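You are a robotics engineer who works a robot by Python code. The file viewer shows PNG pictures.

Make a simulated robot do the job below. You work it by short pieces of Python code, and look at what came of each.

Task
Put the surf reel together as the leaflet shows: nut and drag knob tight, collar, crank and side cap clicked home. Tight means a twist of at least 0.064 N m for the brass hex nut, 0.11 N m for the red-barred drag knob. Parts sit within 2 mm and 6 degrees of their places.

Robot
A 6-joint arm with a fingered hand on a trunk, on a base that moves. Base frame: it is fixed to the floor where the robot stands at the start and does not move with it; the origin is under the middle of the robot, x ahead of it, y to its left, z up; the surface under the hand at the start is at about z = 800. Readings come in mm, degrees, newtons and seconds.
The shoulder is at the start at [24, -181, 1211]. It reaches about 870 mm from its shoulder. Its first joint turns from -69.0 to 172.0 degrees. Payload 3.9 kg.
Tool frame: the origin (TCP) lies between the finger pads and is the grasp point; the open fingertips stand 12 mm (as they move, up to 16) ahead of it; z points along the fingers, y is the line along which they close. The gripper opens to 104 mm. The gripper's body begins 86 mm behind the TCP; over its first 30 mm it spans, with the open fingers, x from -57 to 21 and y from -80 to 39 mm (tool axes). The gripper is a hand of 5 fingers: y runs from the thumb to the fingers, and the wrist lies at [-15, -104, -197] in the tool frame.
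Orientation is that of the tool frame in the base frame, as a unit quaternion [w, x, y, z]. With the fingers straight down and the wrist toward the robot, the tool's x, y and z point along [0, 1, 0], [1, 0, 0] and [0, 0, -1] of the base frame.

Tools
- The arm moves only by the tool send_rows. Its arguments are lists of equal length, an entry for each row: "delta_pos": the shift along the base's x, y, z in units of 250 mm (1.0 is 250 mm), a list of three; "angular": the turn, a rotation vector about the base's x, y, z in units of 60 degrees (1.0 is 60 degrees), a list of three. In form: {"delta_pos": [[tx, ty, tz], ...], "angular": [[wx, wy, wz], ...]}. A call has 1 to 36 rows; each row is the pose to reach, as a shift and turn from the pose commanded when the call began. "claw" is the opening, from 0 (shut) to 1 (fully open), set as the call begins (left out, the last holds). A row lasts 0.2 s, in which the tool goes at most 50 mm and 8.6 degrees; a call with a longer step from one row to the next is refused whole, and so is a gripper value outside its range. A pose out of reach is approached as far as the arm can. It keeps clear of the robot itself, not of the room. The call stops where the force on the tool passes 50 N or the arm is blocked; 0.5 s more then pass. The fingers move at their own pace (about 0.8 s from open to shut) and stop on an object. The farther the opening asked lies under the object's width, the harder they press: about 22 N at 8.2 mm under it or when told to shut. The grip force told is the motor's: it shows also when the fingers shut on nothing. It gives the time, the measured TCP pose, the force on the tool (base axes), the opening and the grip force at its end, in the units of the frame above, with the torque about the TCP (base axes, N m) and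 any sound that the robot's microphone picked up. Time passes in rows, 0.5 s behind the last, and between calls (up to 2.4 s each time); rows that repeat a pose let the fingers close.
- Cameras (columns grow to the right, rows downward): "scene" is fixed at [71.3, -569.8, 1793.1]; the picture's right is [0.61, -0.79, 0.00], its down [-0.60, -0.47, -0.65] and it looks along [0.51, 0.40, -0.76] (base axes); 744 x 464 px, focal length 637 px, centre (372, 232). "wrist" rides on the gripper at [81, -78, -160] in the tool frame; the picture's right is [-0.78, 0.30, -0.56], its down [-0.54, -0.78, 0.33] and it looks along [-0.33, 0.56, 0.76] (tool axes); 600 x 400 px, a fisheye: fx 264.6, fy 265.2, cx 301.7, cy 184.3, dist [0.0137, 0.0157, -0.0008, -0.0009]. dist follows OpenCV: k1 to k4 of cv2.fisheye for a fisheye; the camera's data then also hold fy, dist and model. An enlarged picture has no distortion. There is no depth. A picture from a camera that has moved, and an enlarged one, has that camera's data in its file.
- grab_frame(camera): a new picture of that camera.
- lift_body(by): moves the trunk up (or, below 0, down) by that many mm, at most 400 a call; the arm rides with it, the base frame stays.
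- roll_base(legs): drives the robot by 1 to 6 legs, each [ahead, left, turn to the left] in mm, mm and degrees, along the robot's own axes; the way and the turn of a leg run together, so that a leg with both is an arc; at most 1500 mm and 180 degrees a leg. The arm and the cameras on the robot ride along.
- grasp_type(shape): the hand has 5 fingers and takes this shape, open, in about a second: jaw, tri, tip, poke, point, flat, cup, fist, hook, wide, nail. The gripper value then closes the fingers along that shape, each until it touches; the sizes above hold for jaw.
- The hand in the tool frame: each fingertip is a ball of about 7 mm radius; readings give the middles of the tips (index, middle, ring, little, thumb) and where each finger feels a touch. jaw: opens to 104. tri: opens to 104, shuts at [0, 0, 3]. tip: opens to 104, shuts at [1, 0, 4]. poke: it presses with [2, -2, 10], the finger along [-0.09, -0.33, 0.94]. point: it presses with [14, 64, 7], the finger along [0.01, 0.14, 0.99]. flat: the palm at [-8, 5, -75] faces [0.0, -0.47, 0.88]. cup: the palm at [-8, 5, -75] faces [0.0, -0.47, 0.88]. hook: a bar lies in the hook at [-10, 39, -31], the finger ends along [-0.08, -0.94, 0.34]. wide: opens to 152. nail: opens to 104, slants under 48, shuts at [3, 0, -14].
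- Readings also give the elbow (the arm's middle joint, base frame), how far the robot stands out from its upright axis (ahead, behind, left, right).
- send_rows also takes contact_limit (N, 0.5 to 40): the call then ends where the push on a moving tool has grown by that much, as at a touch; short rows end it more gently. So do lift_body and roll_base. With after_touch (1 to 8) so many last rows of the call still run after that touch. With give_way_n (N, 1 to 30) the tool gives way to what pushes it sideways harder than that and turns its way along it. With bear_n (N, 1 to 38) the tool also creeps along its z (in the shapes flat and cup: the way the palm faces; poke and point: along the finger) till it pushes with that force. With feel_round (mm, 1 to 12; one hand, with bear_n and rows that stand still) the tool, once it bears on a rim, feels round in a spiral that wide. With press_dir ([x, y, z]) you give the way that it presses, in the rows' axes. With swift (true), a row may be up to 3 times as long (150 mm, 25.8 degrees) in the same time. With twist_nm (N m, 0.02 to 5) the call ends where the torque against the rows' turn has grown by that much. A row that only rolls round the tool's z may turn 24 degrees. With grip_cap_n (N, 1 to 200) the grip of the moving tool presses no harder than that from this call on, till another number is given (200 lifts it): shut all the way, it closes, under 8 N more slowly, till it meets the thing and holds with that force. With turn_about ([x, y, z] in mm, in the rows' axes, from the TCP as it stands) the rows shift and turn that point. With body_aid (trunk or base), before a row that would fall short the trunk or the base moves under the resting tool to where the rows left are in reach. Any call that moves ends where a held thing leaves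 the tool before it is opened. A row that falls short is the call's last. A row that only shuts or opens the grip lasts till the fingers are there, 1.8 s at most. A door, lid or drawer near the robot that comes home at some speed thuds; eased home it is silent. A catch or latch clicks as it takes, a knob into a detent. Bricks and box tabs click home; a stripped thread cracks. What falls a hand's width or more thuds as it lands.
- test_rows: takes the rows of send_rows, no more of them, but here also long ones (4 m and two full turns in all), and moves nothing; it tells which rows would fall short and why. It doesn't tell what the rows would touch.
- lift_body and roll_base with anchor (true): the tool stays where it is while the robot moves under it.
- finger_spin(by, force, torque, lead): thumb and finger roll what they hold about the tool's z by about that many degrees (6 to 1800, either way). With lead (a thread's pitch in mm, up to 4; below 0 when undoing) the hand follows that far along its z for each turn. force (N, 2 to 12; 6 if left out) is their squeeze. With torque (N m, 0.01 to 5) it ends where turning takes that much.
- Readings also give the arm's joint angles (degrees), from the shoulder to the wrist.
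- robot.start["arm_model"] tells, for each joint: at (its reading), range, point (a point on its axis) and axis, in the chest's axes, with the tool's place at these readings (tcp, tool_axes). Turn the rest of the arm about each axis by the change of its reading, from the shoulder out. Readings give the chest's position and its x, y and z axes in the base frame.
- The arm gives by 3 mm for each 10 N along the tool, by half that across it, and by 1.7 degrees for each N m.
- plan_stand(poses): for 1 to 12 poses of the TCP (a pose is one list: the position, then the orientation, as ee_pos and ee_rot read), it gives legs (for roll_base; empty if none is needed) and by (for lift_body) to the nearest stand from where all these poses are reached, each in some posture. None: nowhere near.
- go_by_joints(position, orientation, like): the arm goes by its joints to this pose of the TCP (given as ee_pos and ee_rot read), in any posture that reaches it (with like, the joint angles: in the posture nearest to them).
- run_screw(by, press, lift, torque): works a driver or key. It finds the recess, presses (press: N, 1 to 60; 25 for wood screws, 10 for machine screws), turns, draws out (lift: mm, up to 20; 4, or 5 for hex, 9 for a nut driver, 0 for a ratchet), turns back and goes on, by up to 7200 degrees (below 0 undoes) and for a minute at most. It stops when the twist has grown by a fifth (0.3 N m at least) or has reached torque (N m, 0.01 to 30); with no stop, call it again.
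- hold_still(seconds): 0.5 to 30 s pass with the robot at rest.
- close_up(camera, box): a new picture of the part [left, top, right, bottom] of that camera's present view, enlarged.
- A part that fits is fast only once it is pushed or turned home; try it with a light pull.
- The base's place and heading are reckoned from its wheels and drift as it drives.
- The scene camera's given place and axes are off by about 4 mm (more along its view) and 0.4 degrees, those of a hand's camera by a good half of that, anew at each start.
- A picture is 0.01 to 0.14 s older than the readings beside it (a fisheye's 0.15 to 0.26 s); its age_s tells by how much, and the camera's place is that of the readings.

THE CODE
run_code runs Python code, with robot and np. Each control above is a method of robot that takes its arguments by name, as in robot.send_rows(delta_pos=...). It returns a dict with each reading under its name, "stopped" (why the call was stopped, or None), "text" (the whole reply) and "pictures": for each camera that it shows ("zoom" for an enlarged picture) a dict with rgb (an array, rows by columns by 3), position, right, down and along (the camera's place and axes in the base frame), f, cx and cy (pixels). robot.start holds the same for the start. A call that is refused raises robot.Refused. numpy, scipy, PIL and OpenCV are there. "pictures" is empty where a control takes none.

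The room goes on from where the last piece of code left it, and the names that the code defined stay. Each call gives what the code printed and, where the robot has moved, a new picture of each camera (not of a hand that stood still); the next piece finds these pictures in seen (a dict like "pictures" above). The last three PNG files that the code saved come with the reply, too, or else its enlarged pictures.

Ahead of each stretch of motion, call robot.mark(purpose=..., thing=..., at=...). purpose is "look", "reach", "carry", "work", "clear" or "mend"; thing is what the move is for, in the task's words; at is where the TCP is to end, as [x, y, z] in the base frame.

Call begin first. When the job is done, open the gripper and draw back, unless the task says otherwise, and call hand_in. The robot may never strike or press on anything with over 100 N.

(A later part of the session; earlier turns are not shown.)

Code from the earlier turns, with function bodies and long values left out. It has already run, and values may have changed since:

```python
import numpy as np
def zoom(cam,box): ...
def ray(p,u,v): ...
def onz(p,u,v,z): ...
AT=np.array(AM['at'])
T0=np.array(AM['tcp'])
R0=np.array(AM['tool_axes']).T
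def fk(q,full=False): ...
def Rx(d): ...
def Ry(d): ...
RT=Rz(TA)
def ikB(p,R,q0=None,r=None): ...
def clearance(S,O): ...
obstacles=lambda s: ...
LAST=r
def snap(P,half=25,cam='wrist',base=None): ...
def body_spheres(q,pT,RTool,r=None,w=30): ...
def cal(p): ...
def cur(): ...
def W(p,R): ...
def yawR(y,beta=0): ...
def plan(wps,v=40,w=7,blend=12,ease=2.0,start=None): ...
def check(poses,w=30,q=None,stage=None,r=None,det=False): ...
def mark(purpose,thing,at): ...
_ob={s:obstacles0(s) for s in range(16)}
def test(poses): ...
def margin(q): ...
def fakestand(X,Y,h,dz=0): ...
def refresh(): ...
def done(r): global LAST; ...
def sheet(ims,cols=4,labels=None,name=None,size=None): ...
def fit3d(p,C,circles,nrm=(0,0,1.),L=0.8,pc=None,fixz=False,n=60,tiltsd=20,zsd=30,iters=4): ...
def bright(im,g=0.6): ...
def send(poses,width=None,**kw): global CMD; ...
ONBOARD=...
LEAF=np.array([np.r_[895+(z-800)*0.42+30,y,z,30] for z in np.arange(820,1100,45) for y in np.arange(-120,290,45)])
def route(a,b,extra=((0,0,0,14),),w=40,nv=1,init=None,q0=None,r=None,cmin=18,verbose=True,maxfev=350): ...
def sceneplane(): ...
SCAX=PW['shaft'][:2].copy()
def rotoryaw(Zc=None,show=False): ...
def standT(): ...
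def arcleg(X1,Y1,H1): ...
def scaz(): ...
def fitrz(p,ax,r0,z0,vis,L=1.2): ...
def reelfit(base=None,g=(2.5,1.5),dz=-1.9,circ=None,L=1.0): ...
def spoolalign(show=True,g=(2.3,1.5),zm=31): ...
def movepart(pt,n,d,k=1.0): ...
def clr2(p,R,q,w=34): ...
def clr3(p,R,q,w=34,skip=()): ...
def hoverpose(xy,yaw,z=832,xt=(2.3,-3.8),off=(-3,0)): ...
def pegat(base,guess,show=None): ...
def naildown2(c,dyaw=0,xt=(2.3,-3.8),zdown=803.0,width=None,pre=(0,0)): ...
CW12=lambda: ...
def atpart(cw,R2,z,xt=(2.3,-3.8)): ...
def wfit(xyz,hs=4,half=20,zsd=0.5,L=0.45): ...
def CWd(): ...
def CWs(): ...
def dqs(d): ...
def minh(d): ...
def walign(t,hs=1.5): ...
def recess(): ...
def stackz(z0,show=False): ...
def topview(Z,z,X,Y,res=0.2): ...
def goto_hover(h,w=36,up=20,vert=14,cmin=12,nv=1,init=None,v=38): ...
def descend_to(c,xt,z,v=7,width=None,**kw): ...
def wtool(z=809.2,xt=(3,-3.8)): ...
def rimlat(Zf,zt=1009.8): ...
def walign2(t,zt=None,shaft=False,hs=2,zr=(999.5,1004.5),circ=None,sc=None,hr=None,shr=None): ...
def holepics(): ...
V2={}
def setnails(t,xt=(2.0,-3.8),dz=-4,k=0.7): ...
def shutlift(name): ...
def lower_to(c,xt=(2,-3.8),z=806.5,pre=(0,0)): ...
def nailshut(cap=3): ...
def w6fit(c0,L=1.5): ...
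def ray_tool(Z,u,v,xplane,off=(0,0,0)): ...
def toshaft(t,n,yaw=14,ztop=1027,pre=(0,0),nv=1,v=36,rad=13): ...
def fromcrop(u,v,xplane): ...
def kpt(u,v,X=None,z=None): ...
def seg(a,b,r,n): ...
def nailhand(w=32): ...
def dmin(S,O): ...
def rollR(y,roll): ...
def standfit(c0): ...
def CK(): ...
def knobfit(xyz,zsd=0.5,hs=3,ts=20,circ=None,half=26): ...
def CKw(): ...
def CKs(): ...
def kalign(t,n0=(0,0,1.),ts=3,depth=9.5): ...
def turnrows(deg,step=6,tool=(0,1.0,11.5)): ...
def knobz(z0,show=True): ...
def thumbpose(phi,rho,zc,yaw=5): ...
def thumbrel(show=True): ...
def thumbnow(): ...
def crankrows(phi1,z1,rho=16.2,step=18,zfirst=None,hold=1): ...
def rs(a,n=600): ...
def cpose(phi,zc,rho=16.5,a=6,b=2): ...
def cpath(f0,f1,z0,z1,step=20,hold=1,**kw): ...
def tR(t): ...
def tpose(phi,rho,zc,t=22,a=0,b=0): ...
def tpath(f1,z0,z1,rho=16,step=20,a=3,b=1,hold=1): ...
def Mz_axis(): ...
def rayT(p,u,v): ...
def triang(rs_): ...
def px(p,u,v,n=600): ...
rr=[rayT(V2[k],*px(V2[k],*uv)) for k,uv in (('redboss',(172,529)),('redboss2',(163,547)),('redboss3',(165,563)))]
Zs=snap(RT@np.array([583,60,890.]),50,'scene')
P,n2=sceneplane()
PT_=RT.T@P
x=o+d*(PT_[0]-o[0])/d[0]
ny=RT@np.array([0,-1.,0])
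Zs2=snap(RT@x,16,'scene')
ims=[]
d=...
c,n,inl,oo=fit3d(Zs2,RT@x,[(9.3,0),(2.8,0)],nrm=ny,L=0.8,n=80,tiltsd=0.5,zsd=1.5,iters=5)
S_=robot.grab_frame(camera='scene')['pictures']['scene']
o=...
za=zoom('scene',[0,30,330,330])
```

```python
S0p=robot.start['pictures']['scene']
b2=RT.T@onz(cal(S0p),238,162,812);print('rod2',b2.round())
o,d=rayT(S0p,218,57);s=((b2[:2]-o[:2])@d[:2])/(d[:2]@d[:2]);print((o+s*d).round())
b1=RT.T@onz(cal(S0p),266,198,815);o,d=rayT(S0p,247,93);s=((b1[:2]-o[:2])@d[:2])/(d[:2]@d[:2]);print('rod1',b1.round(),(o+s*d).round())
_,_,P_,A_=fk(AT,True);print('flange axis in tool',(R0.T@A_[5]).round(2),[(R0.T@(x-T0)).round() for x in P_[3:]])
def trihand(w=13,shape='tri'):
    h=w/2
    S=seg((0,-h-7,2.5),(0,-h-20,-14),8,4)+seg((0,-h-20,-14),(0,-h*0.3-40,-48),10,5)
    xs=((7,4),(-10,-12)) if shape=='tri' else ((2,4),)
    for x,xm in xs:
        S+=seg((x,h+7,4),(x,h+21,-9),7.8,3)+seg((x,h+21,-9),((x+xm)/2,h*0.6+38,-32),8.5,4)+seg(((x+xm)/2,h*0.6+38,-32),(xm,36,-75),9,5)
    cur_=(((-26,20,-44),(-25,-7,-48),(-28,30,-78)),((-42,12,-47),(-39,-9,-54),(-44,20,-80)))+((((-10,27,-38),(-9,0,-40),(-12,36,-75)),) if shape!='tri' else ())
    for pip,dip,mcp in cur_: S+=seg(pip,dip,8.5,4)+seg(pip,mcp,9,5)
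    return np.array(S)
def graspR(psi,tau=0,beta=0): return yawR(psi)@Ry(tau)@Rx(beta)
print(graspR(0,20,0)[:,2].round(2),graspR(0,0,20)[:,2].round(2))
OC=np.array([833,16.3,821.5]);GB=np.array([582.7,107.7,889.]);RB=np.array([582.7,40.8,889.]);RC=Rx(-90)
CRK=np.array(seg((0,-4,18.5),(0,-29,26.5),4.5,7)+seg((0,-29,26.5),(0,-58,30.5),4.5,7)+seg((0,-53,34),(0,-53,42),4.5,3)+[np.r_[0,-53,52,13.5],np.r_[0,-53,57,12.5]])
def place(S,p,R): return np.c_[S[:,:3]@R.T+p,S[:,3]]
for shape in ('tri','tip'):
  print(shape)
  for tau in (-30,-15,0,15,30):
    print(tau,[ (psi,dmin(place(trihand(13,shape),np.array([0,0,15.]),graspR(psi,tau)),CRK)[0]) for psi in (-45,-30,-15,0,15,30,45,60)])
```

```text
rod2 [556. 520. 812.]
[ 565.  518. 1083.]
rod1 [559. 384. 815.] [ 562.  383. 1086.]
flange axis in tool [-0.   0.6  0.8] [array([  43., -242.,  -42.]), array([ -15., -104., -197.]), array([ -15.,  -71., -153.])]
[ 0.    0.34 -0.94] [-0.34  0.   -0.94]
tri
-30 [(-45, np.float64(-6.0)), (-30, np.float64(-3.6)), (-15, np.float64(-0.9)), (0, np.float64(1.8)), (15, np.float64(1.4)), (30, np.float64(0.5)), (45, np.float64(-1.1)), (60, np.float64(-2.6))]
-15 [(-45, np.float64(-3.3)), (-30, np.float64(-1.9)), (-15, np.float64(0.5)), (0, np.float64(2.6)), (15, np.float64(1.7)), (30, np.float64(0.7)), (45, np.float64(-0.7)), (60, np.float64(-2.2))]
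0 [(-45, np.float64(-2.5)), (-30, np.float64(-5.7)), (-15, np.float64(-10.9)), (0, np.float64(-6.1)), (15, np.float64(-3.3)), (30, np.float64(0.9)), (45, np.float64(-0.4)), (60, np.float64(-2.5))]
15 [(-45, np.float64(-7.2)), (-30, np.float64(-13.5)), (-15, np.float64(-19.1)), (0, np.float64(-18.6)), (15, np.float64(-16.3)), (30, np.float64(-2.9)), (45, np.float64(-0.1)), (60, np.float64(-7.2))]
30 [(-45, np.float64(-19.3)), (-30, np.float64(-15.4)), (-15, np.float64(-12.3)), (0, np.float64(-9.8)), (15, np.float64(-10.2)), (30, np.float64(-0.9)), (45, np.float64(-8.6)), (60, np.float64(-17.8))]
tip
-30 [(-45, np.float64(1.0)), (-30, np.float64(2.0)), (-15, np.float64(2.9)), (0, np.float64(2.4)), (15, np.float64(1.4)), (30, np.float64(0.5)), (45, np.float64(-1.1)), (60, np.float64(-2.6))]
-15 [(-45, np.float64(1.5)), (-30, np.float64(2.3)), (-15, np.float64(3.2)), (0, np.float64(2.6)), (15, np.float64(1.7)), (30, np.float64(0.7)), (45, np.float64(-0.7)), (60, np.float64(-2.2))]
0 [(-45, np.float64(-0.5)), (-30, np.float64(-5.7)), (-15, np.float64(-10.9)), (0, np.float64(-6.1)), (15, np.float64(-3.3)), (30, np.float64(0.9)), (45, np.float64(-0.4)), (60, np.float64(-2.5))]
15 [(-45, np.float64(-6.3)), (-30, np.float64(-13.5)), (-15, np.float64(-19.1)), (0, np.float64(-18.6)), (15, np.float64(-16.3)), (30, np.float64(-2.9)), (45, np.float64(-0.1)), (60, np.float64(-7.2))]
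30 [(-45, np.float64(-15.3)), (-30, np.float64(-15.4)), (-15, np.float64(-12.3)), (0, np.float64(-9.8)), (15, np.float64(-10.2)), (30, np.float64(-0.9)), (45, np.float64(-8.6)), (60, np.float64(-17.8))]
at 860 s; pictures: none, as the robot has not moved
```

```python
ROD2=np.array(seg((560,519,815),(563,519,1085),17,16))
def OB(skip=()):
    O={k:np.array(v) for k,v in obstacles(13).items()};O['rod2']=ROD2;O['leaf']=LEAF;O['knob']=np.array([[583,74,1018,17.]])
    return {k:v for k,v in O.items() if k not in skip}
def benchclr(S):
    dx=np.maximum(0,np.minimum(472-S[:,0],472-S[:,1]));dz=np.maximum(0,S[:,2]-808)
    return (np.hypot(dx,dz)-S[:,3]).min()
QIN=[[10,20,0,100,10,-90,20],[40,10,0,90,-60,-90,20],[40,10,0,90,60,-90,-20],[30,10,0,90,100,90,-100],[30,10,0,90,-100,90,100],[20,20,0,90,60,-70,90],[20,20,0,90,-70,-70,-90]]
def wrapq(q):
    q=q.copy()
    for i in (4,6): q[i]=(q[i]+180)%360-180
    return q
def sols(p,R,r,inits=QIN):
    out=[]
    for q0 in inits:
        q,e=ikB(RT@p,RT@R,q0,r)
        if e<1:
            q=wrapq(q)
            if not any(np.abs(q-x).max()<2 for x in out): out.append(q)
    return sorted(out,key=lambda q:-margin(q))
def ev(p,R,r,inits=QIN,w=14,skip=()):
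    s=sols(p,R,r,inits)
    if not s: return -99,-99,None,np.zeros(7)
    q=s[0];S=body_spheres(q,p,R,r,w=w);c=clearance(S,OB(skip));b=benchclr(S)
    return margin(q),min(c[0],b),(c[1:] if c[0]<b else 'bench'),q
import time;t0=time.time()
def crankpose(Rg,back=0,h=15): return GB+RC@(np.array([0,0,h+back])-Rg@[0,0,3.5]),RC@Rg
for st in [(100,115,35,0),(100,115,35,-200),(100,115,60,0),(100,115,60,-200),(100,115,90,0),(100,115,90,-200),(140,170,35,-100),(140,170,60,-100),(140,170,90,-100)]:
    r_=fakestand(*st);print(st)
    for g in [(30,0,0),(45,0,0),(45,15,0),(35,0,-15),(0,-15,0)]:
        Rg=graspR(*g);a=ev(*crankpose(Rg),r_);b=ev(*crankpose(Rg,22),r_)
        print('   ',g,'m %.0f c %.0f'%a[:2],a[2],a[3].round(),'| back m %.0f c %.0f'%b[:2],b[2])
print(time.time()-t0)
```

```text
(100, 115, 35, 0)
    (30, 0, 0) m -3 c 25 bench [ 21. -13.   0.  66.  96.  96. 160.] | back m -3 c 16 ('rod', 47)
    (45, 0, 0) m -0 c 22 ('rod', 50) [ 23. -10.   0.  66. 106. 100. 147.] | back m -1 c 6 ('rod', 49)
    (45, 15, 0) m 5 c 15 ('rod', 50) [ 26.  -6.   0.  69. 120. 107. 153.] | back m 4 c -6 ('rod', 50)
    (35, 0, -15) m -4 c 40 ('rotor', 24) [  9. -13.   0.  88. 105.  84. 146.] | back m -6 c 58 bench
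    (0, -15, 0) m -99 c -99 None [0. 0. 0. 0. 0. 0. 0.] | back m -99 c -99 None
(100, 115, 35, -200)
    (30, 0, 0) m -10 c 23 ('rod', 47) [ 22. -21.   0.  81. -93. -98. -34.] | back m -11 c 15 ('rod', 47)
    (45, 0, 0) m -8 c 5 ('rod', 47) [  26.  -20.    0.   80.  -85. -105.  -47.] | back m -9 c -3 ('rod', 47)
    (45, 15, 0) m -3 c -15 ('rod', 47) [  33.  -16.    0.   80.  -74. -116.  -40.] | back m -4 c -32 ('rod', 47)
    (35, 0, -15) m -16 c 40 ('rotor', 24) [ 14. -26.   0. 121.  95.  88. 111.] | back m -18 c 54 ('rod', 47)
    (0, -15, 0) m -6 c -46 bench [  16.  -16.    0.   72. -117.  -93.   -5.] | back m -8 c -46 bench
(100, 115, 60, 0)
    (30, 0, 0) m 8 c 25 bench [   8.    4.    0.   63.  -60. -107.    2.] | back m 8 c 15 ('rod', 50)
    (45, 0, 0) m 6 c 20 ('rod', 50) [   9.    5.    0.   66.  -51. -109.  -11.] | back m 6 c 2 ('rod', 50)
    (45, 15, 0) m 0 c 17 ('rod', 48) [  11.    9.    0.   72.  -37. -115.   -4.] | back m 1 c -2 ('rod', 49)
    (35, 0, -15) m 6 c 40 ('rotor', 24) [ -3.  14.   0. 102. 130. 109. 157.] | back m 7 c 58 bench
    (0, -15, 0) m 4 c -27 bench [  16.    3.    0.   30.  -82. -111.   34.] | back m 3 c -25 bench
(100, 115, 60, -200)
    (30, 0, 0) m -7 c 17 bench [  11.    9.    0.  100.  -71. -122.  -36.] | back m -6 c 12 ('rod', 47)
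    (45, 0, 0) m -14 c 5 ('rod', 47) [  14.   11.    0.  100.  -62. -129.  -46.] | back m -13 c -4 ('rod', 47)
    (45, 15, 0) m -25 c -10 ('rod', 47) [  18.   17.    0.  101.  -48. -140.  -34.] | back m -23 c -29 ('rod', 47)
    (35, 0, -15) m -1 c 40 ('rotor', 24) [   7.    6.    0.  114.  -64. -116.  -43.] | back m 0 c 55 ('rod', 47)
    (0, -15, 0) m 5 c -25 bench [  3.   5.   0. 113.  75. 107. 143.] | back m 8 c -25 bench
(100, 115, 90, 0)
    (30, 0, 0) m -11 c 25 bench [ -22.   27.    0.   87.  -14. -126.   25.] | back m -11 c 11 ('rod', 50)
    (45, 0, 0) m -7 c -0 ('rod', 47) [ -23.   51.    0.   88. -160.  122. -161.] | back m -9 c -20 ('rod', 47)
    (45, 15, 0) m 5 c 20 ('rod', 49) [ -30.   61.    0.   87. -137.  110. -145.] | back m 1 c -1 ('rod', 49)
    (35, 0, -15) m -3 c 40 ('rotor', 24) [ -31.   28.    0.  102.  -16. -118.   23.] | back m -4 c 58 ('rod', 50)
    (0, -15, 0) m -10 c -26 bench [ -11.   18.    0.   56.  -46. -125.   36.] | back m -10 c -26 bench
(100, 115, 90, -200)
    (30, 0, 0) m -99 c -99 None [0. 0. 0. 0. 0. 0. 0.] | back m -99 c -99 None
    (45, 0, 0) m -99 c -99 None [0. 0. 0. 0. 0. 0. 0.] | back m -99 c -99 None
    (45, 15, 0) m -99 c -99 None [0. 0. 0. 0. 0. 0. 0.] | back m -99 c -99 None
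    (35, 0, -15) m -99 c -99 None [0. 0. 0. 0. 0. 0. 0.] | back m -99 c -99 None
    (0, -15, 0) m -39 c -38 bench [ -32.   42.    0.  107.  -36. -154.   16.] | back m -36 c -44 bench
(140, 170, 35, -100)
    (30, 0, 0) m -10 c 25 bench [  7. -18.   0.  82. -90. -93. -21.] | back m -10 c 20 ('rod', 50)
    (45, 0, 0) m -6 c 16 ('rod', 50) [  8. -15.   0. 108.  97. 101. 121.] | back m -8 c -0 ('rod', 50)
    (45, 15, 0) m -1 c 12 ('rod', 50) [ 14.  -7.   0. 108. 109. 116. 127.] | back m -1 c -10 ('rod', 50)
    (35, 0, -15) m -20 c 40 ('rotor', 24) [ -3. -19.   0. 122. 103.  84. 124.] | back m -24 c 58 bench
    (0, -15, 0) m -7 c -43 bench [   6.  -12.    0.   66. -113.  -96.   10.] | back m -5 c -42 bench
(140, 170, 60, -100)
    (30, 0, 0) m -2 c 25 bench [  -5.    6.    0.   99.  -65. -117.  -17.] | back m -1 c 20 ('rod', 50)
    (45, 0, 0) m -7 c 23 ('rod', 49) [  -3.    8.    0.  101.  -56. -122.  -29.] | back m -7 c 6 ('rod', 50)
    (45, 15, 0) m -17 c 6 ('rod', 47) [  -0.   14.    0.  105.  -39. -132.  -17.] | back m -17 c -10 ('rod', 47)
    (35, 0, -15) m 1 c 40 ('rotor', 24) [ -12.    3.    0.  112.  -61. -107.  -24.] | back m -2 c 58 bench
    (0, -15, 0) m 2 c -25 bench [ -8.   4.   0. 105.  79. 112. 161.] | back m 2 c -46 bench
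(140, 170, 90, -100)
    (30, 0, 0) m -11 c -23 ('rod', 47) [ -44.   71.    0.  112. -135.  126. -122.] | back m -16 c -41 ('rod', 47)
    (45, 0, 0) m 11 c -19 ('rod', 47) [ -55.   87.    0.  111. -115.  103. -124.] | back m 4 c -7 ('rod', 50)
    (45, 15, 0) m -99 c -99 None [0. 0. 0. 0. 0. 0. 0.] | back m -99 c -99 None
    (35, 0, -15) m 4 c 17 ('rod', 47) [ -55.   84.    0.  124. -132.  111. -112.] | back m -2 c 3 ('rod', 47)
    (0, -15, 0) m -27 c -32 bench [ -32.   23.    0.   94.  -46. -142.   26.] | back m -26 c -34 bench
1.846794605255127
at 860 s; pictures: none, as the robot has not moved
```

```python
QN=[[10,20,0,100,10,-90,20],[10,5,0,65,-60,-105,0],[0,30,0,100,60,-90,60],[-10,30,0,100,-20,-80,60],[0,40,0,100,90,-60,0],[0,40,0,100,40,-80,-40]]
def solsN(p,R,r,inits=QN): return [q for q in sols(p,R,r,inits) if q[5]<0]
def evN(p,R,r,inits=QN,w=14,skip=()):
    s=solsN(p,R,r,inits)
    if not s: return -99,-99,None,np.zeros(7)
    q=s[0];S=body_spheres(q,p,R,r,w=w);c=clearance(S,OB(skip));b=benchclr(S)
    return margin(q),min(c[0],b),(c[1:] if c[0]<b else 'bench'),q
CAP=np.array([833,-107,822.])
res=[]
for X in (70,100,130,160):
  for Y in (85,115,145,175):
    for H in (40,47,54,61,68):
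      for dz in (0,-60):
        r_=fakestand(X,Y,H,dz)
        for psi in (25,32,40):
            Rg=graspR(psi,0,-3);a=evN(*crankpose(Rg),r_,QN[1:2]);b=evN(*crankpose(Rg,22),r_,QN[1:2]);c=evN(OC+[0,0,18],Rg,r_,QN[:1])
            res.append((min(a[0],b[0],c[0],(min(a[1],b[1])-5)/2),(X,Y,H,dz),psi,round(a[0]),round(b[0]),round(c[0]),round(min(a[1],b[1])),b[2],a[3].round(),c[3].round()))
res.sort(key=lambda x:-x[0])
for x in res[:25]: print(round(x[0],1),*x[1:])
print()
for x in [x for x in res if x[1][:2]==(100,115)][:6]: print(round(x[0],1),*x[1:])
```

```text
10.6 (70, 145, 54, -60) 32 11 11 48 27 ('rod', 50) [   8.    5.    0.   78.  -63. -104.  -14.] [-18.  68.   0.  71.  71. -25.   6.]
9.7 (70, 175, 54, 0) 32 10 13 51 24 ('rod', 50) [  5.   6.   0.  68. -60. -99.  -4.] [ -3.  57.   0.  53.  80. -30. -22.]
9.7 (70, 115, 54, -60) 32 11 10 54 27 ('rod', 50) [  12.    2.    0.   73.  -65. -104.  -13.] [-12.  64.   0.  72.  62. -30.  10.]
9.6 (70, 145, 54, 0) 32 13 11 53 24 ('rod', 50) [  9.   4.   0.  63. -62. -99.  -3.] [ -1.  55.   0.  56.  70. -30. -14.]
9.5 (70, 175, 61, 0) 32 10 10 43 24 ('rod', 50) [  -1.   12.    0.   74.  -51. -104.   -2.] [-23.  65.   0.  56. 101. -19. -23.]
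9.5 (70, 145, 61, 0) 32 11 11 45 24 ('rod', 50) [   4.    9.    0.   69.  -54. -104.   -1.] [-21.  63.   0.  60.  84. -19.  -8.]
9.3 (70, 115, 54, 0) 32 11 9 51 24 ('rod', 50) [ 14.   1.   0.  57. -63. -99.  -2.] [  1.  52.   0.  57.  62. -32.  -9.]
9.3 (70, 115, 61, 0) 32 11 11 49 24 ('rod', 50) [   8.    7.    0.   64.  -56. -104.   -1.] [-17.  60.   0.  62.  71. -21.   2.]
9.2 (100, 85, 61, 0) 32 9 9 42 23 ('rod', 50) [  10.    2.    0.   62.  -60. -106.    0.] [-24.  59.   0.  72.  48. -19.  27.]
9.1 (70, 85, 61, 0) 32 12 12 53 23 ('rod', 50) [  13.    5.    0.   58.  -58. -103.    0.] [-13.  57.   0.  63.  61. -24.   7.]
8.8 (100, 115, 61, 0) 32 9 9 36 24 ('rod', 50) [   5.    4.    0.   68.  -59. -106.   -1.] [-30.  62.   0.  71.  54. -14.  26.]
8.4 (70, 85, 54, 0) 32 9 8 53 23 ('rod', 50) [ 19.  -0.   0.  51. -65. -99.   1.] [  5.  49.   0.  58.  55. -34.  -5.]
8.1 (70, 175, 47, 0) 32 10 8 44 25 ('rod', 50) [ 10.   1.   0.  62. -67. -94.  -5.] [ 15.  49.   0.  46.  67. -38. -28.]
8.0 (70, 175, 47, -60) 32 10 8 58 28 ('rod', 50) [  9.   1.   0.  77. -68. -99. -16.] [  2.  58.   0.  65.  67. -39. -10.]
7.8 (70, 85, 54, -60) 32 9 8 58 26 ('rod', 50) [  17.   -0.    0.   67.  -67. -104.  -11.] [ -6.  59.   0.  73.  55. -35.  11.]
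7.4 (70, 85, 54, 0) 25 9 8 49 20 bench [ 18.  -1.   0.  48. -69. -99.   8.] [  4.  47.   0.  60.  43. -34.  11.]
7.4 (70, 85, 54, -60) 25 9 7 56 20 bench [  16.   -1.    0.   65.  -71. -103.   -5.] [ -7.  58.   0.  74.  44. -36.  25.]
7.4 (70, 85, 61, 0) 25 12 12 52 20 bench [  13.    5.    0.   56.  -62. -103.    7.] [-14.  56.   0.  64.  46. -25.  26.]
7.4 (70, 85, 68, 0) 25 8 8 33 20 bench [   7.   10.    0.   62.  -54. -107.    8.] [-33.  62.   0.  65.  39. -12.  51.]
7.4 (70, 115, 54, 0) 25 10 9 49 20 bench [ 13.   1.   0.  55. -68. -98.   5.] [ -0.  50.   0.  60.  49. -31.   8.]
7.4 (70, 115, 54, -60) 25 11 9 53 20 bench [  11.    2.    0.   71.  -70. -103.   -7.] [-13.  62.   0.  74.  50. -31.  26.]
7.4 (70, 115, 61, 0) 25 12 12 47 20 bench [   8.    6.    0.   62.  -61. -103.    6.] [-19.  58.   0.  64.  52. -21.  24.]
7.4 (70, 145, 54, 0) 25 12 11 52 20 bench [  9.   3.   0.  61. -66. -98.   4.] [ -4.  53.   0.  59.  56. -29.   5.]
7.4 (70, 145, 54, -60) 25 12 11 47 20 bench [   7.    4.    0.   76.  -67. -103.   -8.] [-19.  66.   0.  73.  56. -25.  25.]
7.4 (70, 145, 61, 0) 25 10 12 43 20 bench [   3.    9.    0.   67.  -59. -103.    5.] [-23.  61.   0.  62.  60. -17.  19.]

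8.8 (100, 115, 61, 0) 32 9 9 36 24 ('rod', 50) [   5.    4.    0.   68.  -59. -106.   -1.] [-30.  62.   0.  71.  54. -14.  26.]
7.4 (100, 115, 61, 0) 25 8 10 36 20 bench [   5.    4.    0.   66.  -63. -105.    5.] [-30.  60.   0.  71.  36. -17.  47.]
6.9 (100, 115, 54, -60) 40 7 7 42 19 ('rod', 50) [  10.   -0.    0.   78.  -63. -108.  -20.] [-24.  71.   0.  79.  73. -21.   5.]
6.6 (100, 115, 54, 0) 32 8 7 52 24 ('rod', 50) [  10.   -1.    0.   62.  -66. -101.   -2.] [-10.  54.   0.  69.  55. -28.   6.]
6.5 (100, 115, 54, -60) 32 8 6 40 27 ('rod', 50) [   9.   -1.    0.   77.  -68. -106.  -14.] [-26.  69.   0.  81.  53. -22.  29.]
6.3 (100, 115, 54, 0) 25 8 6 50 20 bench [  10.   -2.    0.   60.  -70. -100.    5.] [-11.  52.   0.  70.  42. -29.  23.]
at 860 s; pictures: none, as the robot has not moved
```

```python
RR=Rx(90)
def cappose(Rg,back=0,h=4): return RB+RR@(np.array([0,0,h+back])-Rg@[0,0,3.5]),RR@Rg
QN2=QN+[[-20,40,0,100,-60,-90,0],[-20,40,0,100,60,-90,0],[-20,50,0,90,120,-90,0],[-20,50,0,90,-120,-90,0],[0,30,0,120,0,-100,90],[0,30,0,120,0,-100,-90]]
for st in [(100,115,35,0),(100,115,35,-150),(100,115,58,0),(70,115,58,0),(100,115,15,0),(100,115,15,-150),(60,0,15,-100),(60,0,35,-100)]:
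    r_=fakestand(*st);print(st)
    for psi in range(-120,61,20):
        Rg=graspR(psi,0,-3);p_,R_=cappose(Rg);s=sols(p_,R_,r_,QN2+QIN[3:5]);o=[]
        for q in s[:3]:
            S=body_spheres(q,p_,R_,r_,w=20);c=min(clearance(S,OB())[0],benchclr(S))
            if margin(q)>-8:o.append('m %.0f c %.0f %s'%(margin(q),c,q.round().astype(int).tolist()))
        if o:print('   ',psi,' | '.join(o))
```

```text
(100, 115, 35, 0)
    -120 m 37 c 28 [-9, 51, 0, 82, 110, -78, 118] | m 30 c 28 [-6, 44, 0, 56, -74, 85, -84]
    -100 m 46 c 25 [-20, 55, 0, 93, 109, -56, 106] | m 44 c 25 [-17, 47, 0, 69, -68, 65, -97]
    -80 m 41 c 25 [-25, 47, 0, 77, -61, 47, -115] | m 38 c 25 [-28, 57, 0, 100, 107, -36, 93]
    -60 m 33 c 27 [-33, 55, 0, 102, 110, -20, 72] | m 29 c 27 [-30, 43, 0, 81, -50, 33, -143]
    -40 m 11 c 21 [-32, 53, 0, 94, 153, -17, 13] | m -7 c 21 [-30, 36, 0, 82, -31, 27, 179]
    -20 m 27 c 19 [-28, 30, 0, 79, -14, 33, 142]
    0 m 22 c 11 [-22, 25, 0, 69, -6, 47, 118]
    20 m 20 c -26 [-13, 22, 0, 53, -6, 67, 101]
    40 m 21 c -46 [3, 20, 0, 24, -11, 94, 85] | m -7 c -46 [21, 31, 0, -5, 165, -109, -86]
(100, 115, 35, -150)
    0 m 18 c 21 [-48, 73, 0, 97, -121, -49, -85] | m 12 c 14 [-54, 69, 0, 119, 73, 45, 67]
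    20 m 27 c -20 [-39, 45, 0, 105, 31, 44, 80] | m 25 c -22 [-37, 61, 0, 90, -139, -55, -90]
    40 m 34 c -46 [-28, 37, 0, 91, 14, 59, 79] | m 12 c -46 [-27, 54, 0, 82, -152, -66, -96]
    60 m 31 c -46 [-18, 34, 0, 77, 4, 76, 72] | m 2 c -46 [-18, 50, 0, 72, -162, -80, -103]
(100, 115, 58, 0)
    -120 m 11 c 28 [-55, 59, 0, 71, -19, 61, -108]
    -100 m -2 c 25 [-68, 81, 0, 81, -161, -45, 43] | m -3 c 25 [-69, 65, 0, 87, 8, 40, -144]
    -80 m -5 c 25 [-71, 79, 0, 83, -141, -39, 8]
    -60 m -1 c 27 [-67, 69, 0, 84, -132, -38, -22] | m -6 c 27 [-72, 62, 0, 105, 68, 31, 126]
    -40 m 5 c 21 [-61, 58, 0, 80, -130, -42, -45] | m 2 c 21 [-64, 50, 0, 102, 64, 34, 106]
    -20 m 12 c 19 [-54, 49, 0, 74, -134, -51, -62] | m 10 c 19 [-56, 38, 0, 93, 50, 42, 98]
    0 m 21 c 18 [-45, 42, 0, 64, -140, -64, -74] | m 19 c 20 [-47, 31, 0, 80, 37, 55, 91]
    20 m 24 c -20 [-37, 27, 0, 63, 27, 73, 84] | m 17 c -24 [-35, 38, 0, 49, -147, -80, -84]
    40 m 21 c -46 [-23, 25, 0, 40, 19, 94, 76] | m 9 c -46 [-20, 35, 0, 27, -155, -100, -91]
(70, 115, 58, 0)
    -120 m 19 c 28 [-47, 58, 0, 62, -25, 68, -104] | m -2 c 28 [-48, 73, 0, 71, 166, -61, 83]
    -100 m 4 c 25 [-62, 63, 0, 78, -2, 45, -134] | m -6 c 25 [-61, 79, 0, 77, -170, -46, 52]
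    -80 m -1 c 25 [-67, 78, 0, 79, -149, -39, 17] | m -6 c 25 [-71, 66, 0, 93, 35, 31, 178]
    -60 m 2 c 27 [-64, 70, 0, 80, -137, -38, -15] | m -3 c 27 [-69, 63, 0, 100, 61, 30, 135]
    -40 m 8 c 21 [-58, 60, 0, 77, -133, -42, -40] | m 5 c 21 [-61, 52, 0, 97, 61, 33, 112]
    -20 m 15 c 19 [-51, 51, 0, 70, -136, -51, -58] | m 13 c 19 [-53, 41, 0, 89, 49, 41, 101]
    0 m 23 c 17 [-42, 44, 0, 59, -141, -64, -70] | m 22 c 20 [-44, 33, 0, 76, 37, 55, 94]
    20 m 26 c -21 [-32, 29, 0, 58, 27, 73, 87] | m 16 c -25 [-30, 40, 0, 44, -148, -80, -80]
    40 m 16 c -46 [-13, 26, 0, 25, 16, 99, 81] | m 4 c -46 [-7, 36, 0, 6, -160, -108, -84]
(100, 115, 15, 0)
    -120 m 15 c 28 [24, 25, 0, 41, -107, 100, -87] | m 12 c 28 [21, 23, 0, 68, 76, -103, 118]
    -100 m 29 c 25 [14, 27, 0, 56, -102, 86, -96] | m 25 c 25 [11, 25, 0, 82, 75, -90, 108]
    -80 m 33 c 25 [5, 28, 0, 65, -97, 71, -109] | m 26 c 25 [3, 26, 0, 91, 73, -74, 95]
    -60 m 26 c 27 [-1, 27, 0, 69, -89, 57, -129] | m 24 c 27 [-3, 26, 0, 94, 75, -58, 78]
    -40 m 24 c 21 [-7, 26, 0, 94, 84, -44, 54] | m 13 c 21 [-5, 23, 0, 68, -75, 47, -159]
    -20 m 25 c 19 [-7, 26, 0, 87, 109, -38, 16] | m 6 c 15 [-5, 19, 0, 63, -57, 46, 166]
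    0 m 24 c 7 [-3, 26, 0, 72, 136, -46, -26] | m 14 c -2 [-1, 15, 0, 53, -42, 56, 135]
    20 m 22 c -31 [9, 13, 0, 34, -34, 75, 110] | m 16 c -30 [7, 23, 0, 51, 148, -66, -55]
(100, 115, 15, -150)
    -120 m 11 c 28 [19, 37, 0, 99, 97, -104, 145] | m 8 c 28 [21, 34, 0, 73, -91, 107, -59] | m -0 c 28 [-66, 137, 0, 92, 28, 60, -121]
    -100 m 26 c 25 [11, 41, 0, 109, 91, -89, 132] | m 24 c 25 [13, 39, 0, 84, -91, 91, -71] | m 5 c 25 [-61, 131, 0, 104, 34, 41, -143]
    -80 m 42 c 25 [5, 43, 0, 92, -89, 73, -84] | m 27 c 25 [2, 45, 0, 117, 84, -72, 120]
    -60 m 44 c 27 [-4, 45, 0, 97, -86, 54, -101] | m 22 c 27 [-7, 46, 0, 122, 77, -54, 107]
    -40 m 41 c 21 [-10, 43, 0, 99, -79, 39, -126] | m 21 c 21 [-13, 44, 0, 123, 73, -38, 89]
    -20 m 24 c 19 [-15, 42, 0, 120, 84, -24, 60] | m 9 c -4 [-12, 35, 0, 97, -64, 32, -163]
    0 m 27 c 5 [-13, 45, 0, 110, 137, -21, -4] | m 13 c -23 [-11, 27, 0, 93, -46, 36, 159]
    20 m 20 c -41 [-7, 22, 0, 85, -34, 47, 130] | m 4 c -31 [-8, 40, 0, 97, 160, -37, -44]
    40 m 18 c -46 [-1, 19, 0, 74, -29, 63, 109] | m 0 c -46 [-2, 35, 0, 84, 164, -56, -64]
    60 m 25 c -46 [7, 17, 0, 61, -28, 82, 92] | m 1 c -46 [7, 31, 0, 71, 163, -75, -80]
(60, 0, 15, -100)
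    -120 m 12 c 28 [32, 17, 0, 57, -111, 103, -65] | m 7 c 28 [29, 12, 0, 82, 71, -108, 138]
    -100 m 23 c 25 [24, 18, 0, 70, -112, 92, -74] | m 16 c 25 [22, 12, 0, 94, 63, -99, 126]
    -80 m 29 c 25 [17, 19, 0, 80, -113, 78, -86] | m 20 c 25 [15, 10, 0, 102, 56, -88, 112]
    -60 m 28 c 27 [10, 19, 0, 85, -112, 63, -102] | m 18 c 27 [9, 9, 0, 107, 51, -74, 96]
    -40 m 21 c 21 [5, 17, 0, 86, -105, 48, -125] | m 9 c 21 [3, 8, 0, 108, 52, -58, 77]
    -20 m 11 c -4 [2, 12, 0, 82, -88, 38, -161] | m 7 c 19 [0, 8, 0, 106, 63, -43, 52]
    0 m 11 c 5 [0, 12, 0, 100, 91, -34, 13] | m 7 c -22 [3, 7, 0, 75, -64, 39, 157]
    20 m 19 c -32 [5, 15, 0, 86, 128, -40, -34] | m 11 c -38 [6, 5, 0, 66, -47, 50, 124]
    40 m 21 c -46 [12, 15, 0, 68, 143, -59, -64] | m 13 c -46 [14, 4, 0, 51, -40, 68, 100]
    60 m 18 c -46 [23, 14, 0, 48, 146, -81, -86] | m 15 c -46 [25, 4, 0, 29, -39, 89, 79]
(60, 0, 35, -100)
    -120 m 30 c 28 [7, 42, 0, 72, -81, 85, -59] | m 29 c 28 [5, 47, 0, 97, 102, -80, 143] | m -7 c 28 [-73, 128, 0, 94, 42, 52, -128]
    -100 m 45 c 25 [-1, 46, 0, 83, -82, 68, -69] | m 36 c 25 [-4, 51, 0, 108, 92, -63, 135]
    -80 m 47 c 25 [-9, 49, 0, 91, -84, 50, -81] | m 28 c 25 [-13, 51, 0, 116, 77, -48, 129]
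    -60 m 46 c 27 [-16, 48, 0, 95, -85, 32, -96] | m 26 c 27 [-18, 45, 0, 118, 60, -36, 121]
    -40 m 39 c 21 [-19, 42, 0, 96, -76, 19, -127] | m 27 c 21 [-21, 37, 0, 117, 48, -24, 108]
    -20 m 29 c 19 [-21, 32, 0, 114, 53, -10, 82] | m -5 c 7 [-19, 30, 0, 95, -45, 14, 177]
    0 m 20 c 4 [-17, 23, 0, 92, -18, 22, 129]
    20 m 17 c -28 [-12, 20, 0, 83, -10, 39, 104]
    40 m 17 c -46 [-5, 19, 0, 70, -11, 58, 88]
    60 m 20 c -46 [4, 18, 0, 54, -15, 78, 75]
at 860 s; pictures: none, as the robot has not moved
```

```python
res=[]
QC=[[-30,60,0,85,130,-55,80]]
for X in (40,60,80,100):
  for Y in (85,115,145,175):
    for H in (44,48,52,56):
      for dz in (0,-60):
        r_=fakestand(X,Y,H,dz)
        Rg=graspR(32,0,-3);a=evN(*crankpose(Rg),r_,QN[1:2]);b=evN(*crankpose(Rg,22),r_,QN[1:2]);c=evN(OC+[0,0,18],Rg,r_,QN[:1])
        d=max([evN(CAP,graspR(ps_),r_,QN[:1])+(ps_,) for ps_ in (15,30)],key=lambda x:x[0])
        e=max([evN(*cappose(graspR(ps_,0,-3),10),r_,QC)+(ps_,) for ps_ in (-115,-100)],key=lambda x:x[0])
        res.append((min(a[0],b[0],c[0]/2,d[0]/2,e[0]/1.5,(min(a[1],b[1])-5)/2),(X,Y,H,dz),[round(x[0]) for x in (a,b,c,d,e)],round(min(a[1],b[1])),a[3].round().astype(int).tolist(),c[3].round().astype(int).tolist(),d[3].round().astype(int).tolist(),d[4],e[3].round().astype(int).tolist(),e[4]))
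res.sort(key=lambda x:-x[0])
for x in res[:22]: print(round(x[0],1),*x[1:])
```

```text
8.4 (60, 85, 52, 0) [9, 8, 49, 40, 17] 23 [22, -1, 0, 46, -66, -97, 1] [14, 46, 0, 51, 55, -37, -13] [8, 51, 0, 42, 57, -31, -2] 15 [-35, 69, 0, 77, 147, -57, 95] -115
8.4 (60, 115, 52, 0) [10, 9, 48, 35, 13] 24 [17, 1, 0, 54, -65, -97, -1] [11, 49, 0, 50, 61, -35, -17] [9, 53, 0, 37, 66, -31, -12] 15 [-38, 70, 0, 73, 151, -60, 90] -115
7.9 (80, 175, 48, 0) [9, 8, 51, 29, 13] 25 [8, 0, 0, 65, -67, -95, -5] [7, 51, 0, 53, 68, -36, -22] [13, 53, 0, 31, 75, -33, -27] 15 [-38, 70, 0, 69, 151, -66, 86] -115
6.6 (60, 115, 48, 0) [7, 7, 43, 27, 25] 23 [19, -2, 0, 49, -68, -95, -1] [20, 44, 0, 45, 56, -39, -22] [22, 48, 0, 29, 61, -33, -20] 15 [-29, 66, 0, 74, 139, -63, 98] -115
6.5 (40, 85, 56, 0) [13, 13, 41, 19, 10] 23 [21, 4, 0, 47, -61, -98, 2] [15, 49, 0, 43, 63, -35, -19] [21, 52, 0, 21, 70, -31, -24] 15 [-38, 70, 0, 71, 154, -59, 90] -115
6.3 (40, 145, 44, -60) [8, 6, 47, 30, 14] 27 [18, -2, 0, 64, -70, -96, -14] [27, 46, 0, 49, 56, -47, -23] [29, 51, 0, 32, 57, -42, -20] 15 [-31, 78, 0, 76, 150, -66, 96] -115
6.3 (60, 85, 48, 0) [6, 6, 44, 35, 30] 22 [25, -4, 0, 41, -69, -96, 2] [23, 41, 0, 46, 50, -39, -19] [19, 46, 0, 37, 52, -34, -9] 15 [-26, 64, 0, 78, 134, -61, 103] -115
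6.0 (80, 85, 52, 0) [7, 6, 52, 51, 12] 23 [19, -3, 0, 50, -67, -99, 1] [6, 47, 0, 60, 51, -35, -4] [-3, 52, 0, 54, 53, -30, 11] 15 [-40, 71, 0, 81, 152, -53, 91] -115
5.9 (80, 145, 48, 0) [7, 6, 53, 40, 16] 24 [12, -2, 0, 60, -68, -96, -4] [9, 48, 0, 55, 60, -36, -16] [7, 52, 0, 42, 65, -32, -11] 15 [-37, 70, 0, 74, 148, -62, 90] -115
5.3 (40, 115, 44, -60) [6, 5, 48, 38, 20] 26 [22, -4, 0, 58, -72, -96, -12] [28, 43, 0, 50, 50, -48, -19] [25, 49, 0, 40, 52, -42, -11] 15 [-27, 76, 0, 80, 144, -63, 102] -115
4.7 (40, 85, 48, -60) [8, 7, 53, 47, 7] 26 [24, -3, 0, 56, -70, -99, -10] [22, 46, 0, 55, 50, -46, -12] [14, 53, 0, 49, 52, -41, 1] 15 [-36, 81, 0, 82, 157, -56, 95] -115
4.6 (40, 85, 44, -60) [5, 5, 48, 42, 26] 25 [27, -6, 0, 51, -73, -97, -9] [30, 40, 0, 50, 45, -48, -17] [25, 47, 0, 44, 46, -43, -5] 15 [-23, 73, 0, 84, 138, -61, 108] -115
4.6 (80, 115, 52, 0) [8, 7, 49, 49, 7] 24 [14, -1, 0, 57, -66, -99, -2] [2, 50, 0, 60, 58, -33, -7] [-4, 54, 0, 51, 61, -28, 4] 15 [-43, 73, 0, 77, 157, -56, 86] -115
4.4 (60, 85, 44, 0) [4, 5, 37, 25, 41] 22 [28, -7, 0, 36, -72, -94, 4] [31, 36, 0, 39, 47, -40, -25] [31, 42, 0, 27, 49, -34, -18] 15 [-17, 59, 0, 79, 123, -66, 109] -115
4.2 (80, 115, 48, 0) [5, 4, 54, 45, 20] 24 [17, -4, 0, 53, -70, -96, -1] [11, 45, 0, 56, 54, -38, -12] [6, 50, 0, 47, 56, -32, -2] 15 [-35, 69, 0, 79, 144, -58, 95] -115
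4.1 (100, 145, 48, 0) [5, 4, 48, 51, 10] 24 [9, -4, 0, 63, -70, -97, -4] [1, 49, 0, 64, 58, -34, -8] [-5, 54, 0, 53, 61, -29, 2] 15 [-43, 72, 0, 78, 154, -58, 86] -115
3.9 (80, 85, 48, 0) [4, 4, 51, 48, 26] 23 [21, -6, 0, 46, -71, -97, 1] [14, 42, 0, 56, 48, -39, -10] [7, 48, 0, 50, 49, -34, 4] 15 [-31, 67, 0, 83, 138, -56, 101] -115
3.6 (100, 85, 52, 0) [5, 4, 47, 54, 7] 23 [16, -5, 0, 54, -69, -100, 0] [-1, 48, 0, 68, 48, -34, 5] [-8, 57, 0, 56, 77, -29, -17] 30 [-45, 74, 0, 84, 157, -49, 87] -115
3.3 (100, 175, 48, 0) [3, 6, 51, 46, 7] 25 [5, -1, 0, 68, -68, -96, -5] [-2, 53, 0, 62, 65, -32, -12] [-4, 56, 0, 48, 72, -28, -9] 15 [-44, 73, 0, 73, 157, -62, 82] -115
3.2 (100, 175, 44, 0) [4, 3, 56, 43, 19] 25 [8, -4, 0, 65, -72, -93, -6] [8, 47, 0, 59, 60, -38, -18] [7, 52, 0, 45, 65, -33, -13] 15 [-36, 69, 0, 75, 145, -64, 90] -115
3.1 (80, 145, 44, 0) [5, 3, 49, 34, 28] 24 [15, -5, 0, 56, -72, -93, -3] [18, 43, 0, 51, 56, -40, -22] [18, 48, 0, 36, 60, -35, -17] 15 [-28, 66, 0, 76, 136, -65, 97] -115
2.8 (60, 115, 44, -60) [4, 3, 55, 51, 10] 26 [20, -6, 0, 62, -74, -97, -13] [20, 45, 0, 60, 50, -47, -12] [13, 52, 0, 53, 52, -42, 1] 15 [-35, 81, 0, 84, 154, -58, 96] -115
at 860 s; pictures: none, as the robot has not moved
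```

```python
_ob[13]['rod2']=ROD2
for psi in (24,28,32,36):
    H=place(trihand(12),np.array([0,0,17.]),graspR(psi,0,-3));print(psi,'thumb',dmin(H[:8],CRK),'fingers',dmin(H[8:-18],CRK),'curled',dmin(H[-18:],CRK))
h=W([826,14,912],yawR(31))
mark('clear','drag knob',cur()[0]+[0,0,25])
p,R=cur();u=W(p+[0,0,24],R);h0=W(h[0]+[-8,2,16],h[1])
wps=route(u,h0,extra=((0,0,4,8),),w=36,nv=1,cmin=14)
ps=plan([u]+wps+[h],v=36,w=7,blend=14,ease=3);ps=[W(p,R)]+ps+[ps[-1]]
print(len(ps),check(ps[4:],w=36),test(ps))
print([x[0].round().tolist() for x in ps[:7]])
```

```text
24 thumb (np.float64(0.2), 0, 0) fingers (np.float64(4.5), 13, 0) curled (np.float64(-1.9), 12, 18)
28 thumb (np.float64(-0.1), 0, 0) fingers (np.float64(4.8), 13, 0) curled (np.float64(-0.7), 12, 18)
32 thumb (np.float64(-0.3), 0, 0) fingers (np.float64(5.1), 13, 0) curled (np.float64(0.9), 12, 18)
36 thumb (np.float64(-0.6), 0, 0) fingers (np.float64(5.3), 13, 0) curled (np.float64(2.9), 12, 18)
route [[691.0, 69.0, 1018.0, -1.0]] len 399 pen 3 margin 9 clear 14 q2max 35
check: rows 11 margin 13 clearance 45 ('shaft', 24) step 13 q [ 26.  34.   0.  65.  37. -58. -11.]
15 (np.float64(13.458860854350519), np.float64(44.818951719636104), np.float64(12.825490776305939)) every row is in reach
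[[582.0, 75.0, 1032.0], [583.0, 75.0, 1037.0], [586.0, 75.0, 1048.0], [606.0, 74.0, 1048.0], [637.0, 72.0, 1037.0], [667.0, 70.0, 1026.0], [696.0, 66.0, 1014.0]]
at 860 s; pictures: scene, wrist
```

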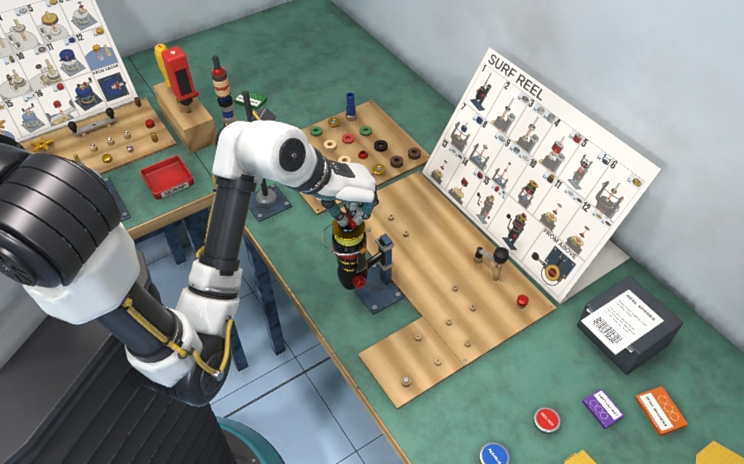

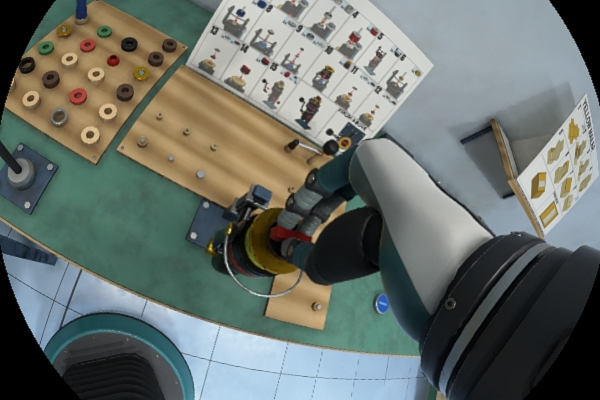

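```python
h=W([826,14,915],yawR(35))
wps=[W(p+[0,0,34],R),W([660,70,1058],yawR(4)),W(h[0]+[-14,4,30],yawR(33)),h]
ps=plan(wps,v=36,w=7,blend=12,ease=3);ps=[W(p,R)]+ps+[ps[-1]]
KN=np.array(seg((583,60,1028),(583,88,1028),6,5)+[[583,74,1008,24.]])
print(len(ps),check(ps[4:],w=36),test(ps));print([(x[0].round().tolist(),dmin(place(trihand(36),*x),KN)[0]) for x in ps[:9]])
mark('reach','crank',h[0])
r=send(ps,36)
print('rotor',rotoryaw());zs=knobz(1019)
```

```text
check: rows 11 margin 10 clearance 67 ('shaft', 24) step 18 q [ 26.  34.   0.  65.  41. -59. -17.]
15 (np.float64(10.246971559390218), np.float64(67.21997014814075), np.float64(18.31693444870955)) every row is in reach
[([582.0, 75.0, 1032.0], np.float64(0.5)), ([582.0, 75.0, 1038.0], np.float64(4.6)), ([583.0, 75.0, 1054.0], np.float64(18.1)), ([600.0, 74.0, 1064.0], np.float64(20.5)), ([634.0, 72.0, 1061.0], np.float64(24.7)), ([666.0, 67.0, 1053.0], np.float64(40.1)), ([693.0, 59.0, 1034.0], np.float64(51.4)), ([719.0, 50.0, 1014.0], np.float64(73.2)), ([746.0, 41.0, 994.0], np.float64(99.7))]
t 864.7 stop: None | T [827.2  14.6 914.1] yaw 34.9 tilt [ 0.1 -0. ] F [-0.5  0.7 -0.5] M [-0.01, -0.01, 0.0] w 37.4 g 0.1 idx [ 9.  25.5  4. ] thb [  0.  -25.9   2.7]
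    joints allow a turn about the tool's z of : [110.0, -30.0]
    meas-CMD [-2.5 -1.7 -2.3] meas-target [ 1.2  0.6 -0.9]
code129:11: RuntimeWarning: Mean of empty slice.
  P=RT.T@(onz(pc,xx[m].mean()+.5,yy[m].mean()+.5,989)-np.r_[SCAX,989]);a=np.degrees(np.arctan2(P[1],P[0]))+90.3;print('rotor yaw from first setting %.1f (px %d)'%(a,m.sum()));return a
numpy/_core/_methods.py:144: RuntimeWarning: invalid value encountered in scalar divide
  ret = ret.dtype.type(ret / rcount)
rotor yaw from first setting nan (px 0)
rotor nan
knob disc top 1019.00 lat -0.04 tilt [0.3 0.2] inl 0.95
at 865 s; pictures: scene, wrist, i336.png
```

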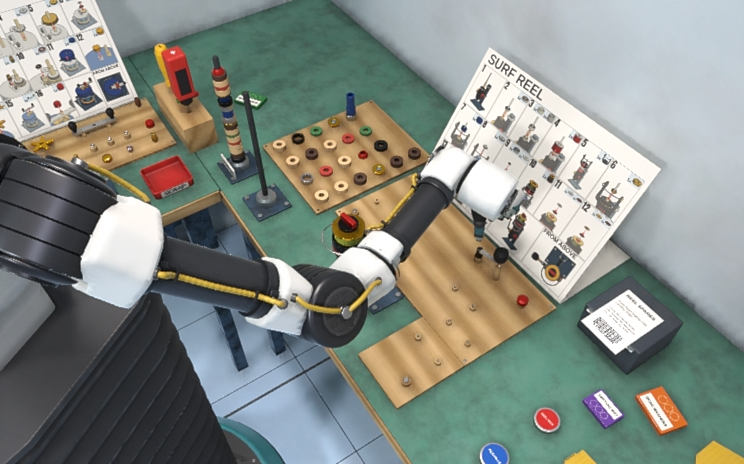

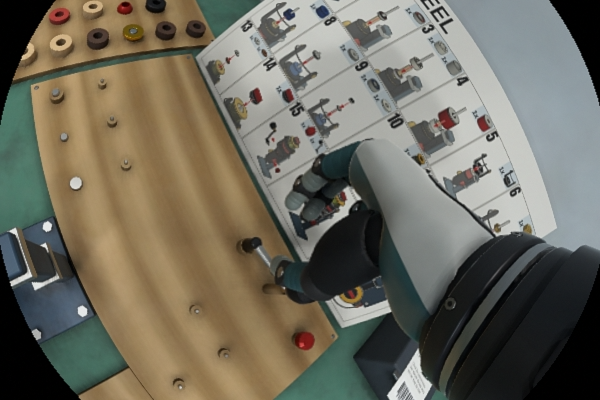

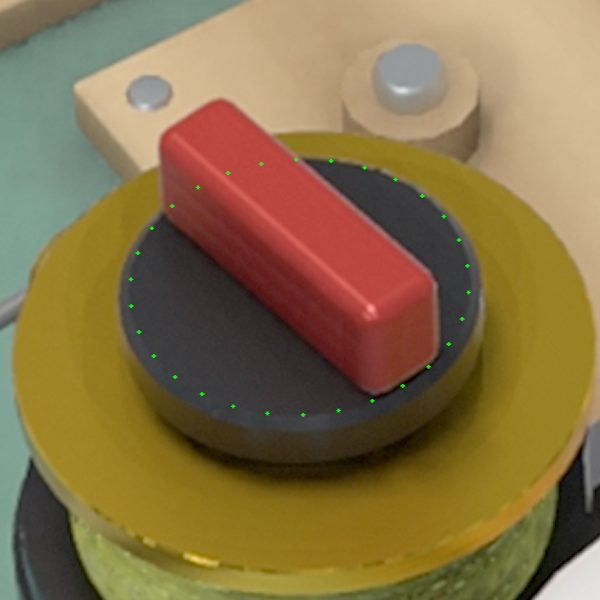

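```python
base=refresh();V3={'base':base}
V3['l14']=zoom('wrist',[215,75,275,135]);V3['l15']=zoom('wrist',[250,105,330,185])
V3['crank']=snap(RT@np.array([829,5,835.]),30,base=base);V3['cap']=snap(RT@np.array([829,-108,820.]),20,base=base)
sheet([bright(V3[k]['rgb'],0.7) for k in ('l14','l15','crank','cap')],2)
X0,Y0,H0=standT();p,R=cur();q=np.array(LAST['joint angles'])
for s in np.linspace(0,1,6):
    r_=fakestand(X0+(62-X0)*s,Y0+(102-Y0)*s,H0+(52-H0)*s,0);q,e=ikB(RT@p,RT@R,q,r_);S=body_spheres(q,p,R,r_,w=36);print(round(s,1),q.round(),round(margin(q)),clearance(S,OB()))
print(arcleg(62,102,52),standT(),LAST['chest position'],fakestand(*standT())['chest position'])
```

```text
0.0 [ 26.  34.   0.  66.  40. -60. -15.] 45 (np.float64(74.34957244498713), 'leaf', 19)
0.2 [ 22.  39.   0.  67.  43. -58. -13.] 49 (np.float64(74.34957244498713), 'leaf', 19)
0.4 [ 18.  43.   0.  68.  47. -55. -10.] 53 (np.float64(74.34957244498713), 'leaf', 19)
0.6 [ 13.  48.   0.  69.  51. -52.  -7.] 57 (np.float64(74.34957244498713), 'leaf', 19)
0.8 [  8.  53.   0.  69.  55. -48.  -4.] 62 (np.float64(74.34957244498713), 'leaf', 19)
1.0 [  1.  58.   0.  69.  60. -44.  -1.] 57 (np.float64(74.34957244498713), 'leaf', 19)
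[-36.26236708467188, 16.370090140433042, 17.200000000000003] (np.float64(99.45399472762124), np.float64(114.97248772083816), 34.8) [103.6, 65.9, 1353.2] [ 104.38499937   62.42543454 1348.        ]
at 865 s; pictures: i337.png
```

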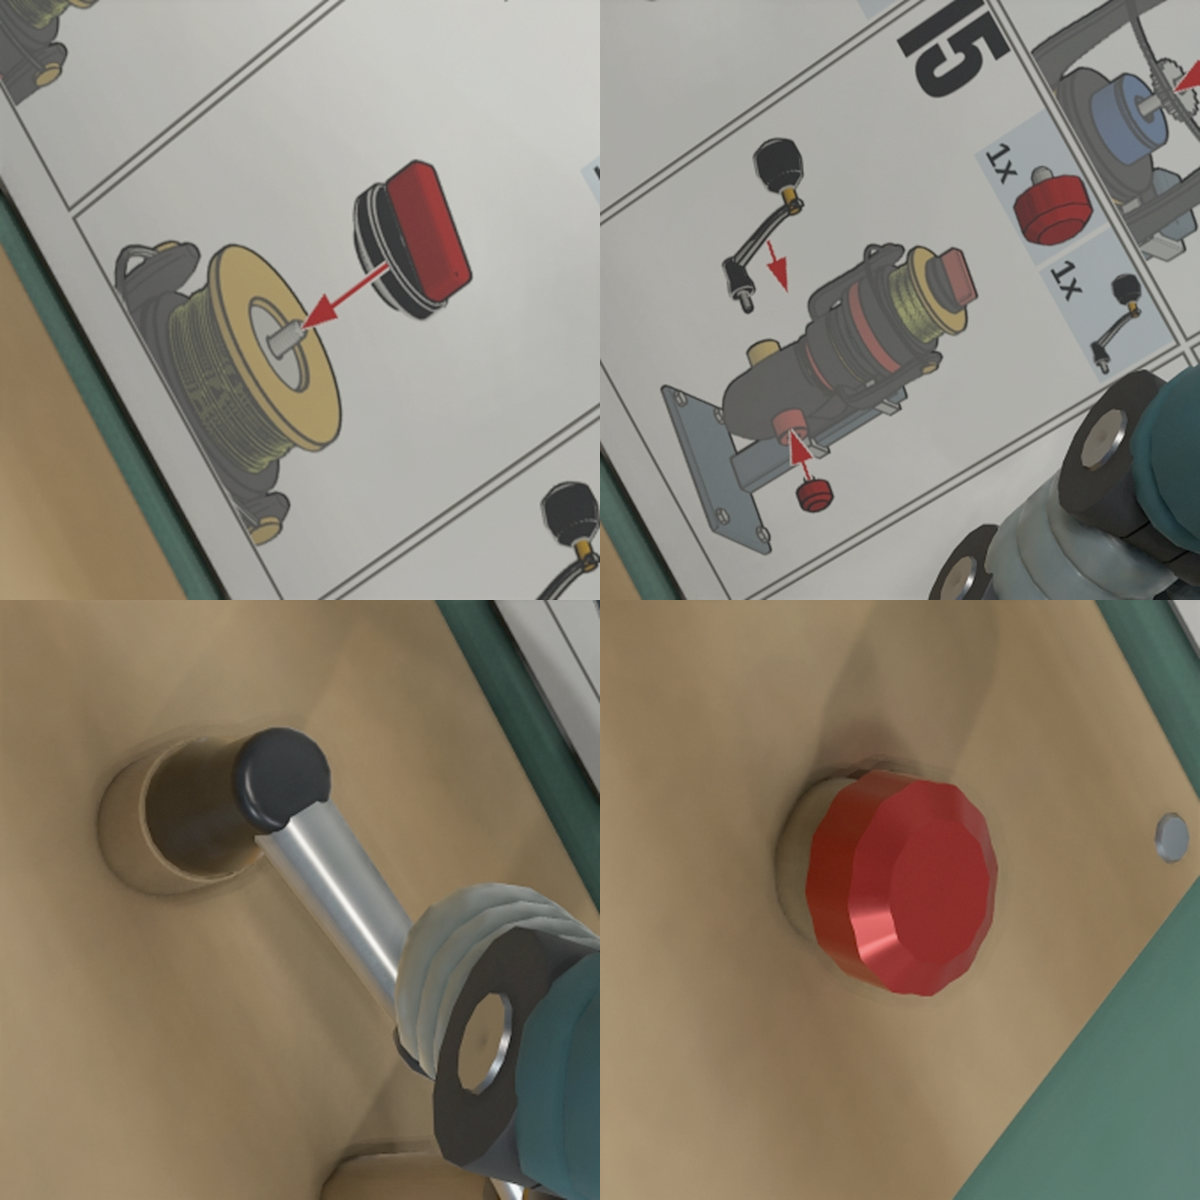

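```python
Zpre=V3['crank'];ppre=cur()
mark('reach','crank',cur()[0])
r=done(robot.roll_base(legs=[arcleg(62,102,52)],anchor=True))
print(standT(),LAST['joint angles'])
```

```text
t 867.8 stop: None | T [828.3  13.9 914.6] yaw 34.8 tilt [0.1 0.1] F [ 0.1  0.4 -0.5] M [0.0, 0.02, 0.0] w 37.4 g 0.1 idx [ 9.  25.5  4. ] thb [  0.  -25.9   2.7]
(np.float64(59.65360564980318), np.float64(100.02628321085297), 52.2) [1.1, 58.4, 0.0, 69.2, 60.1, -43.0, -1.0]
at 868 s; pictures: scene, wrist
```

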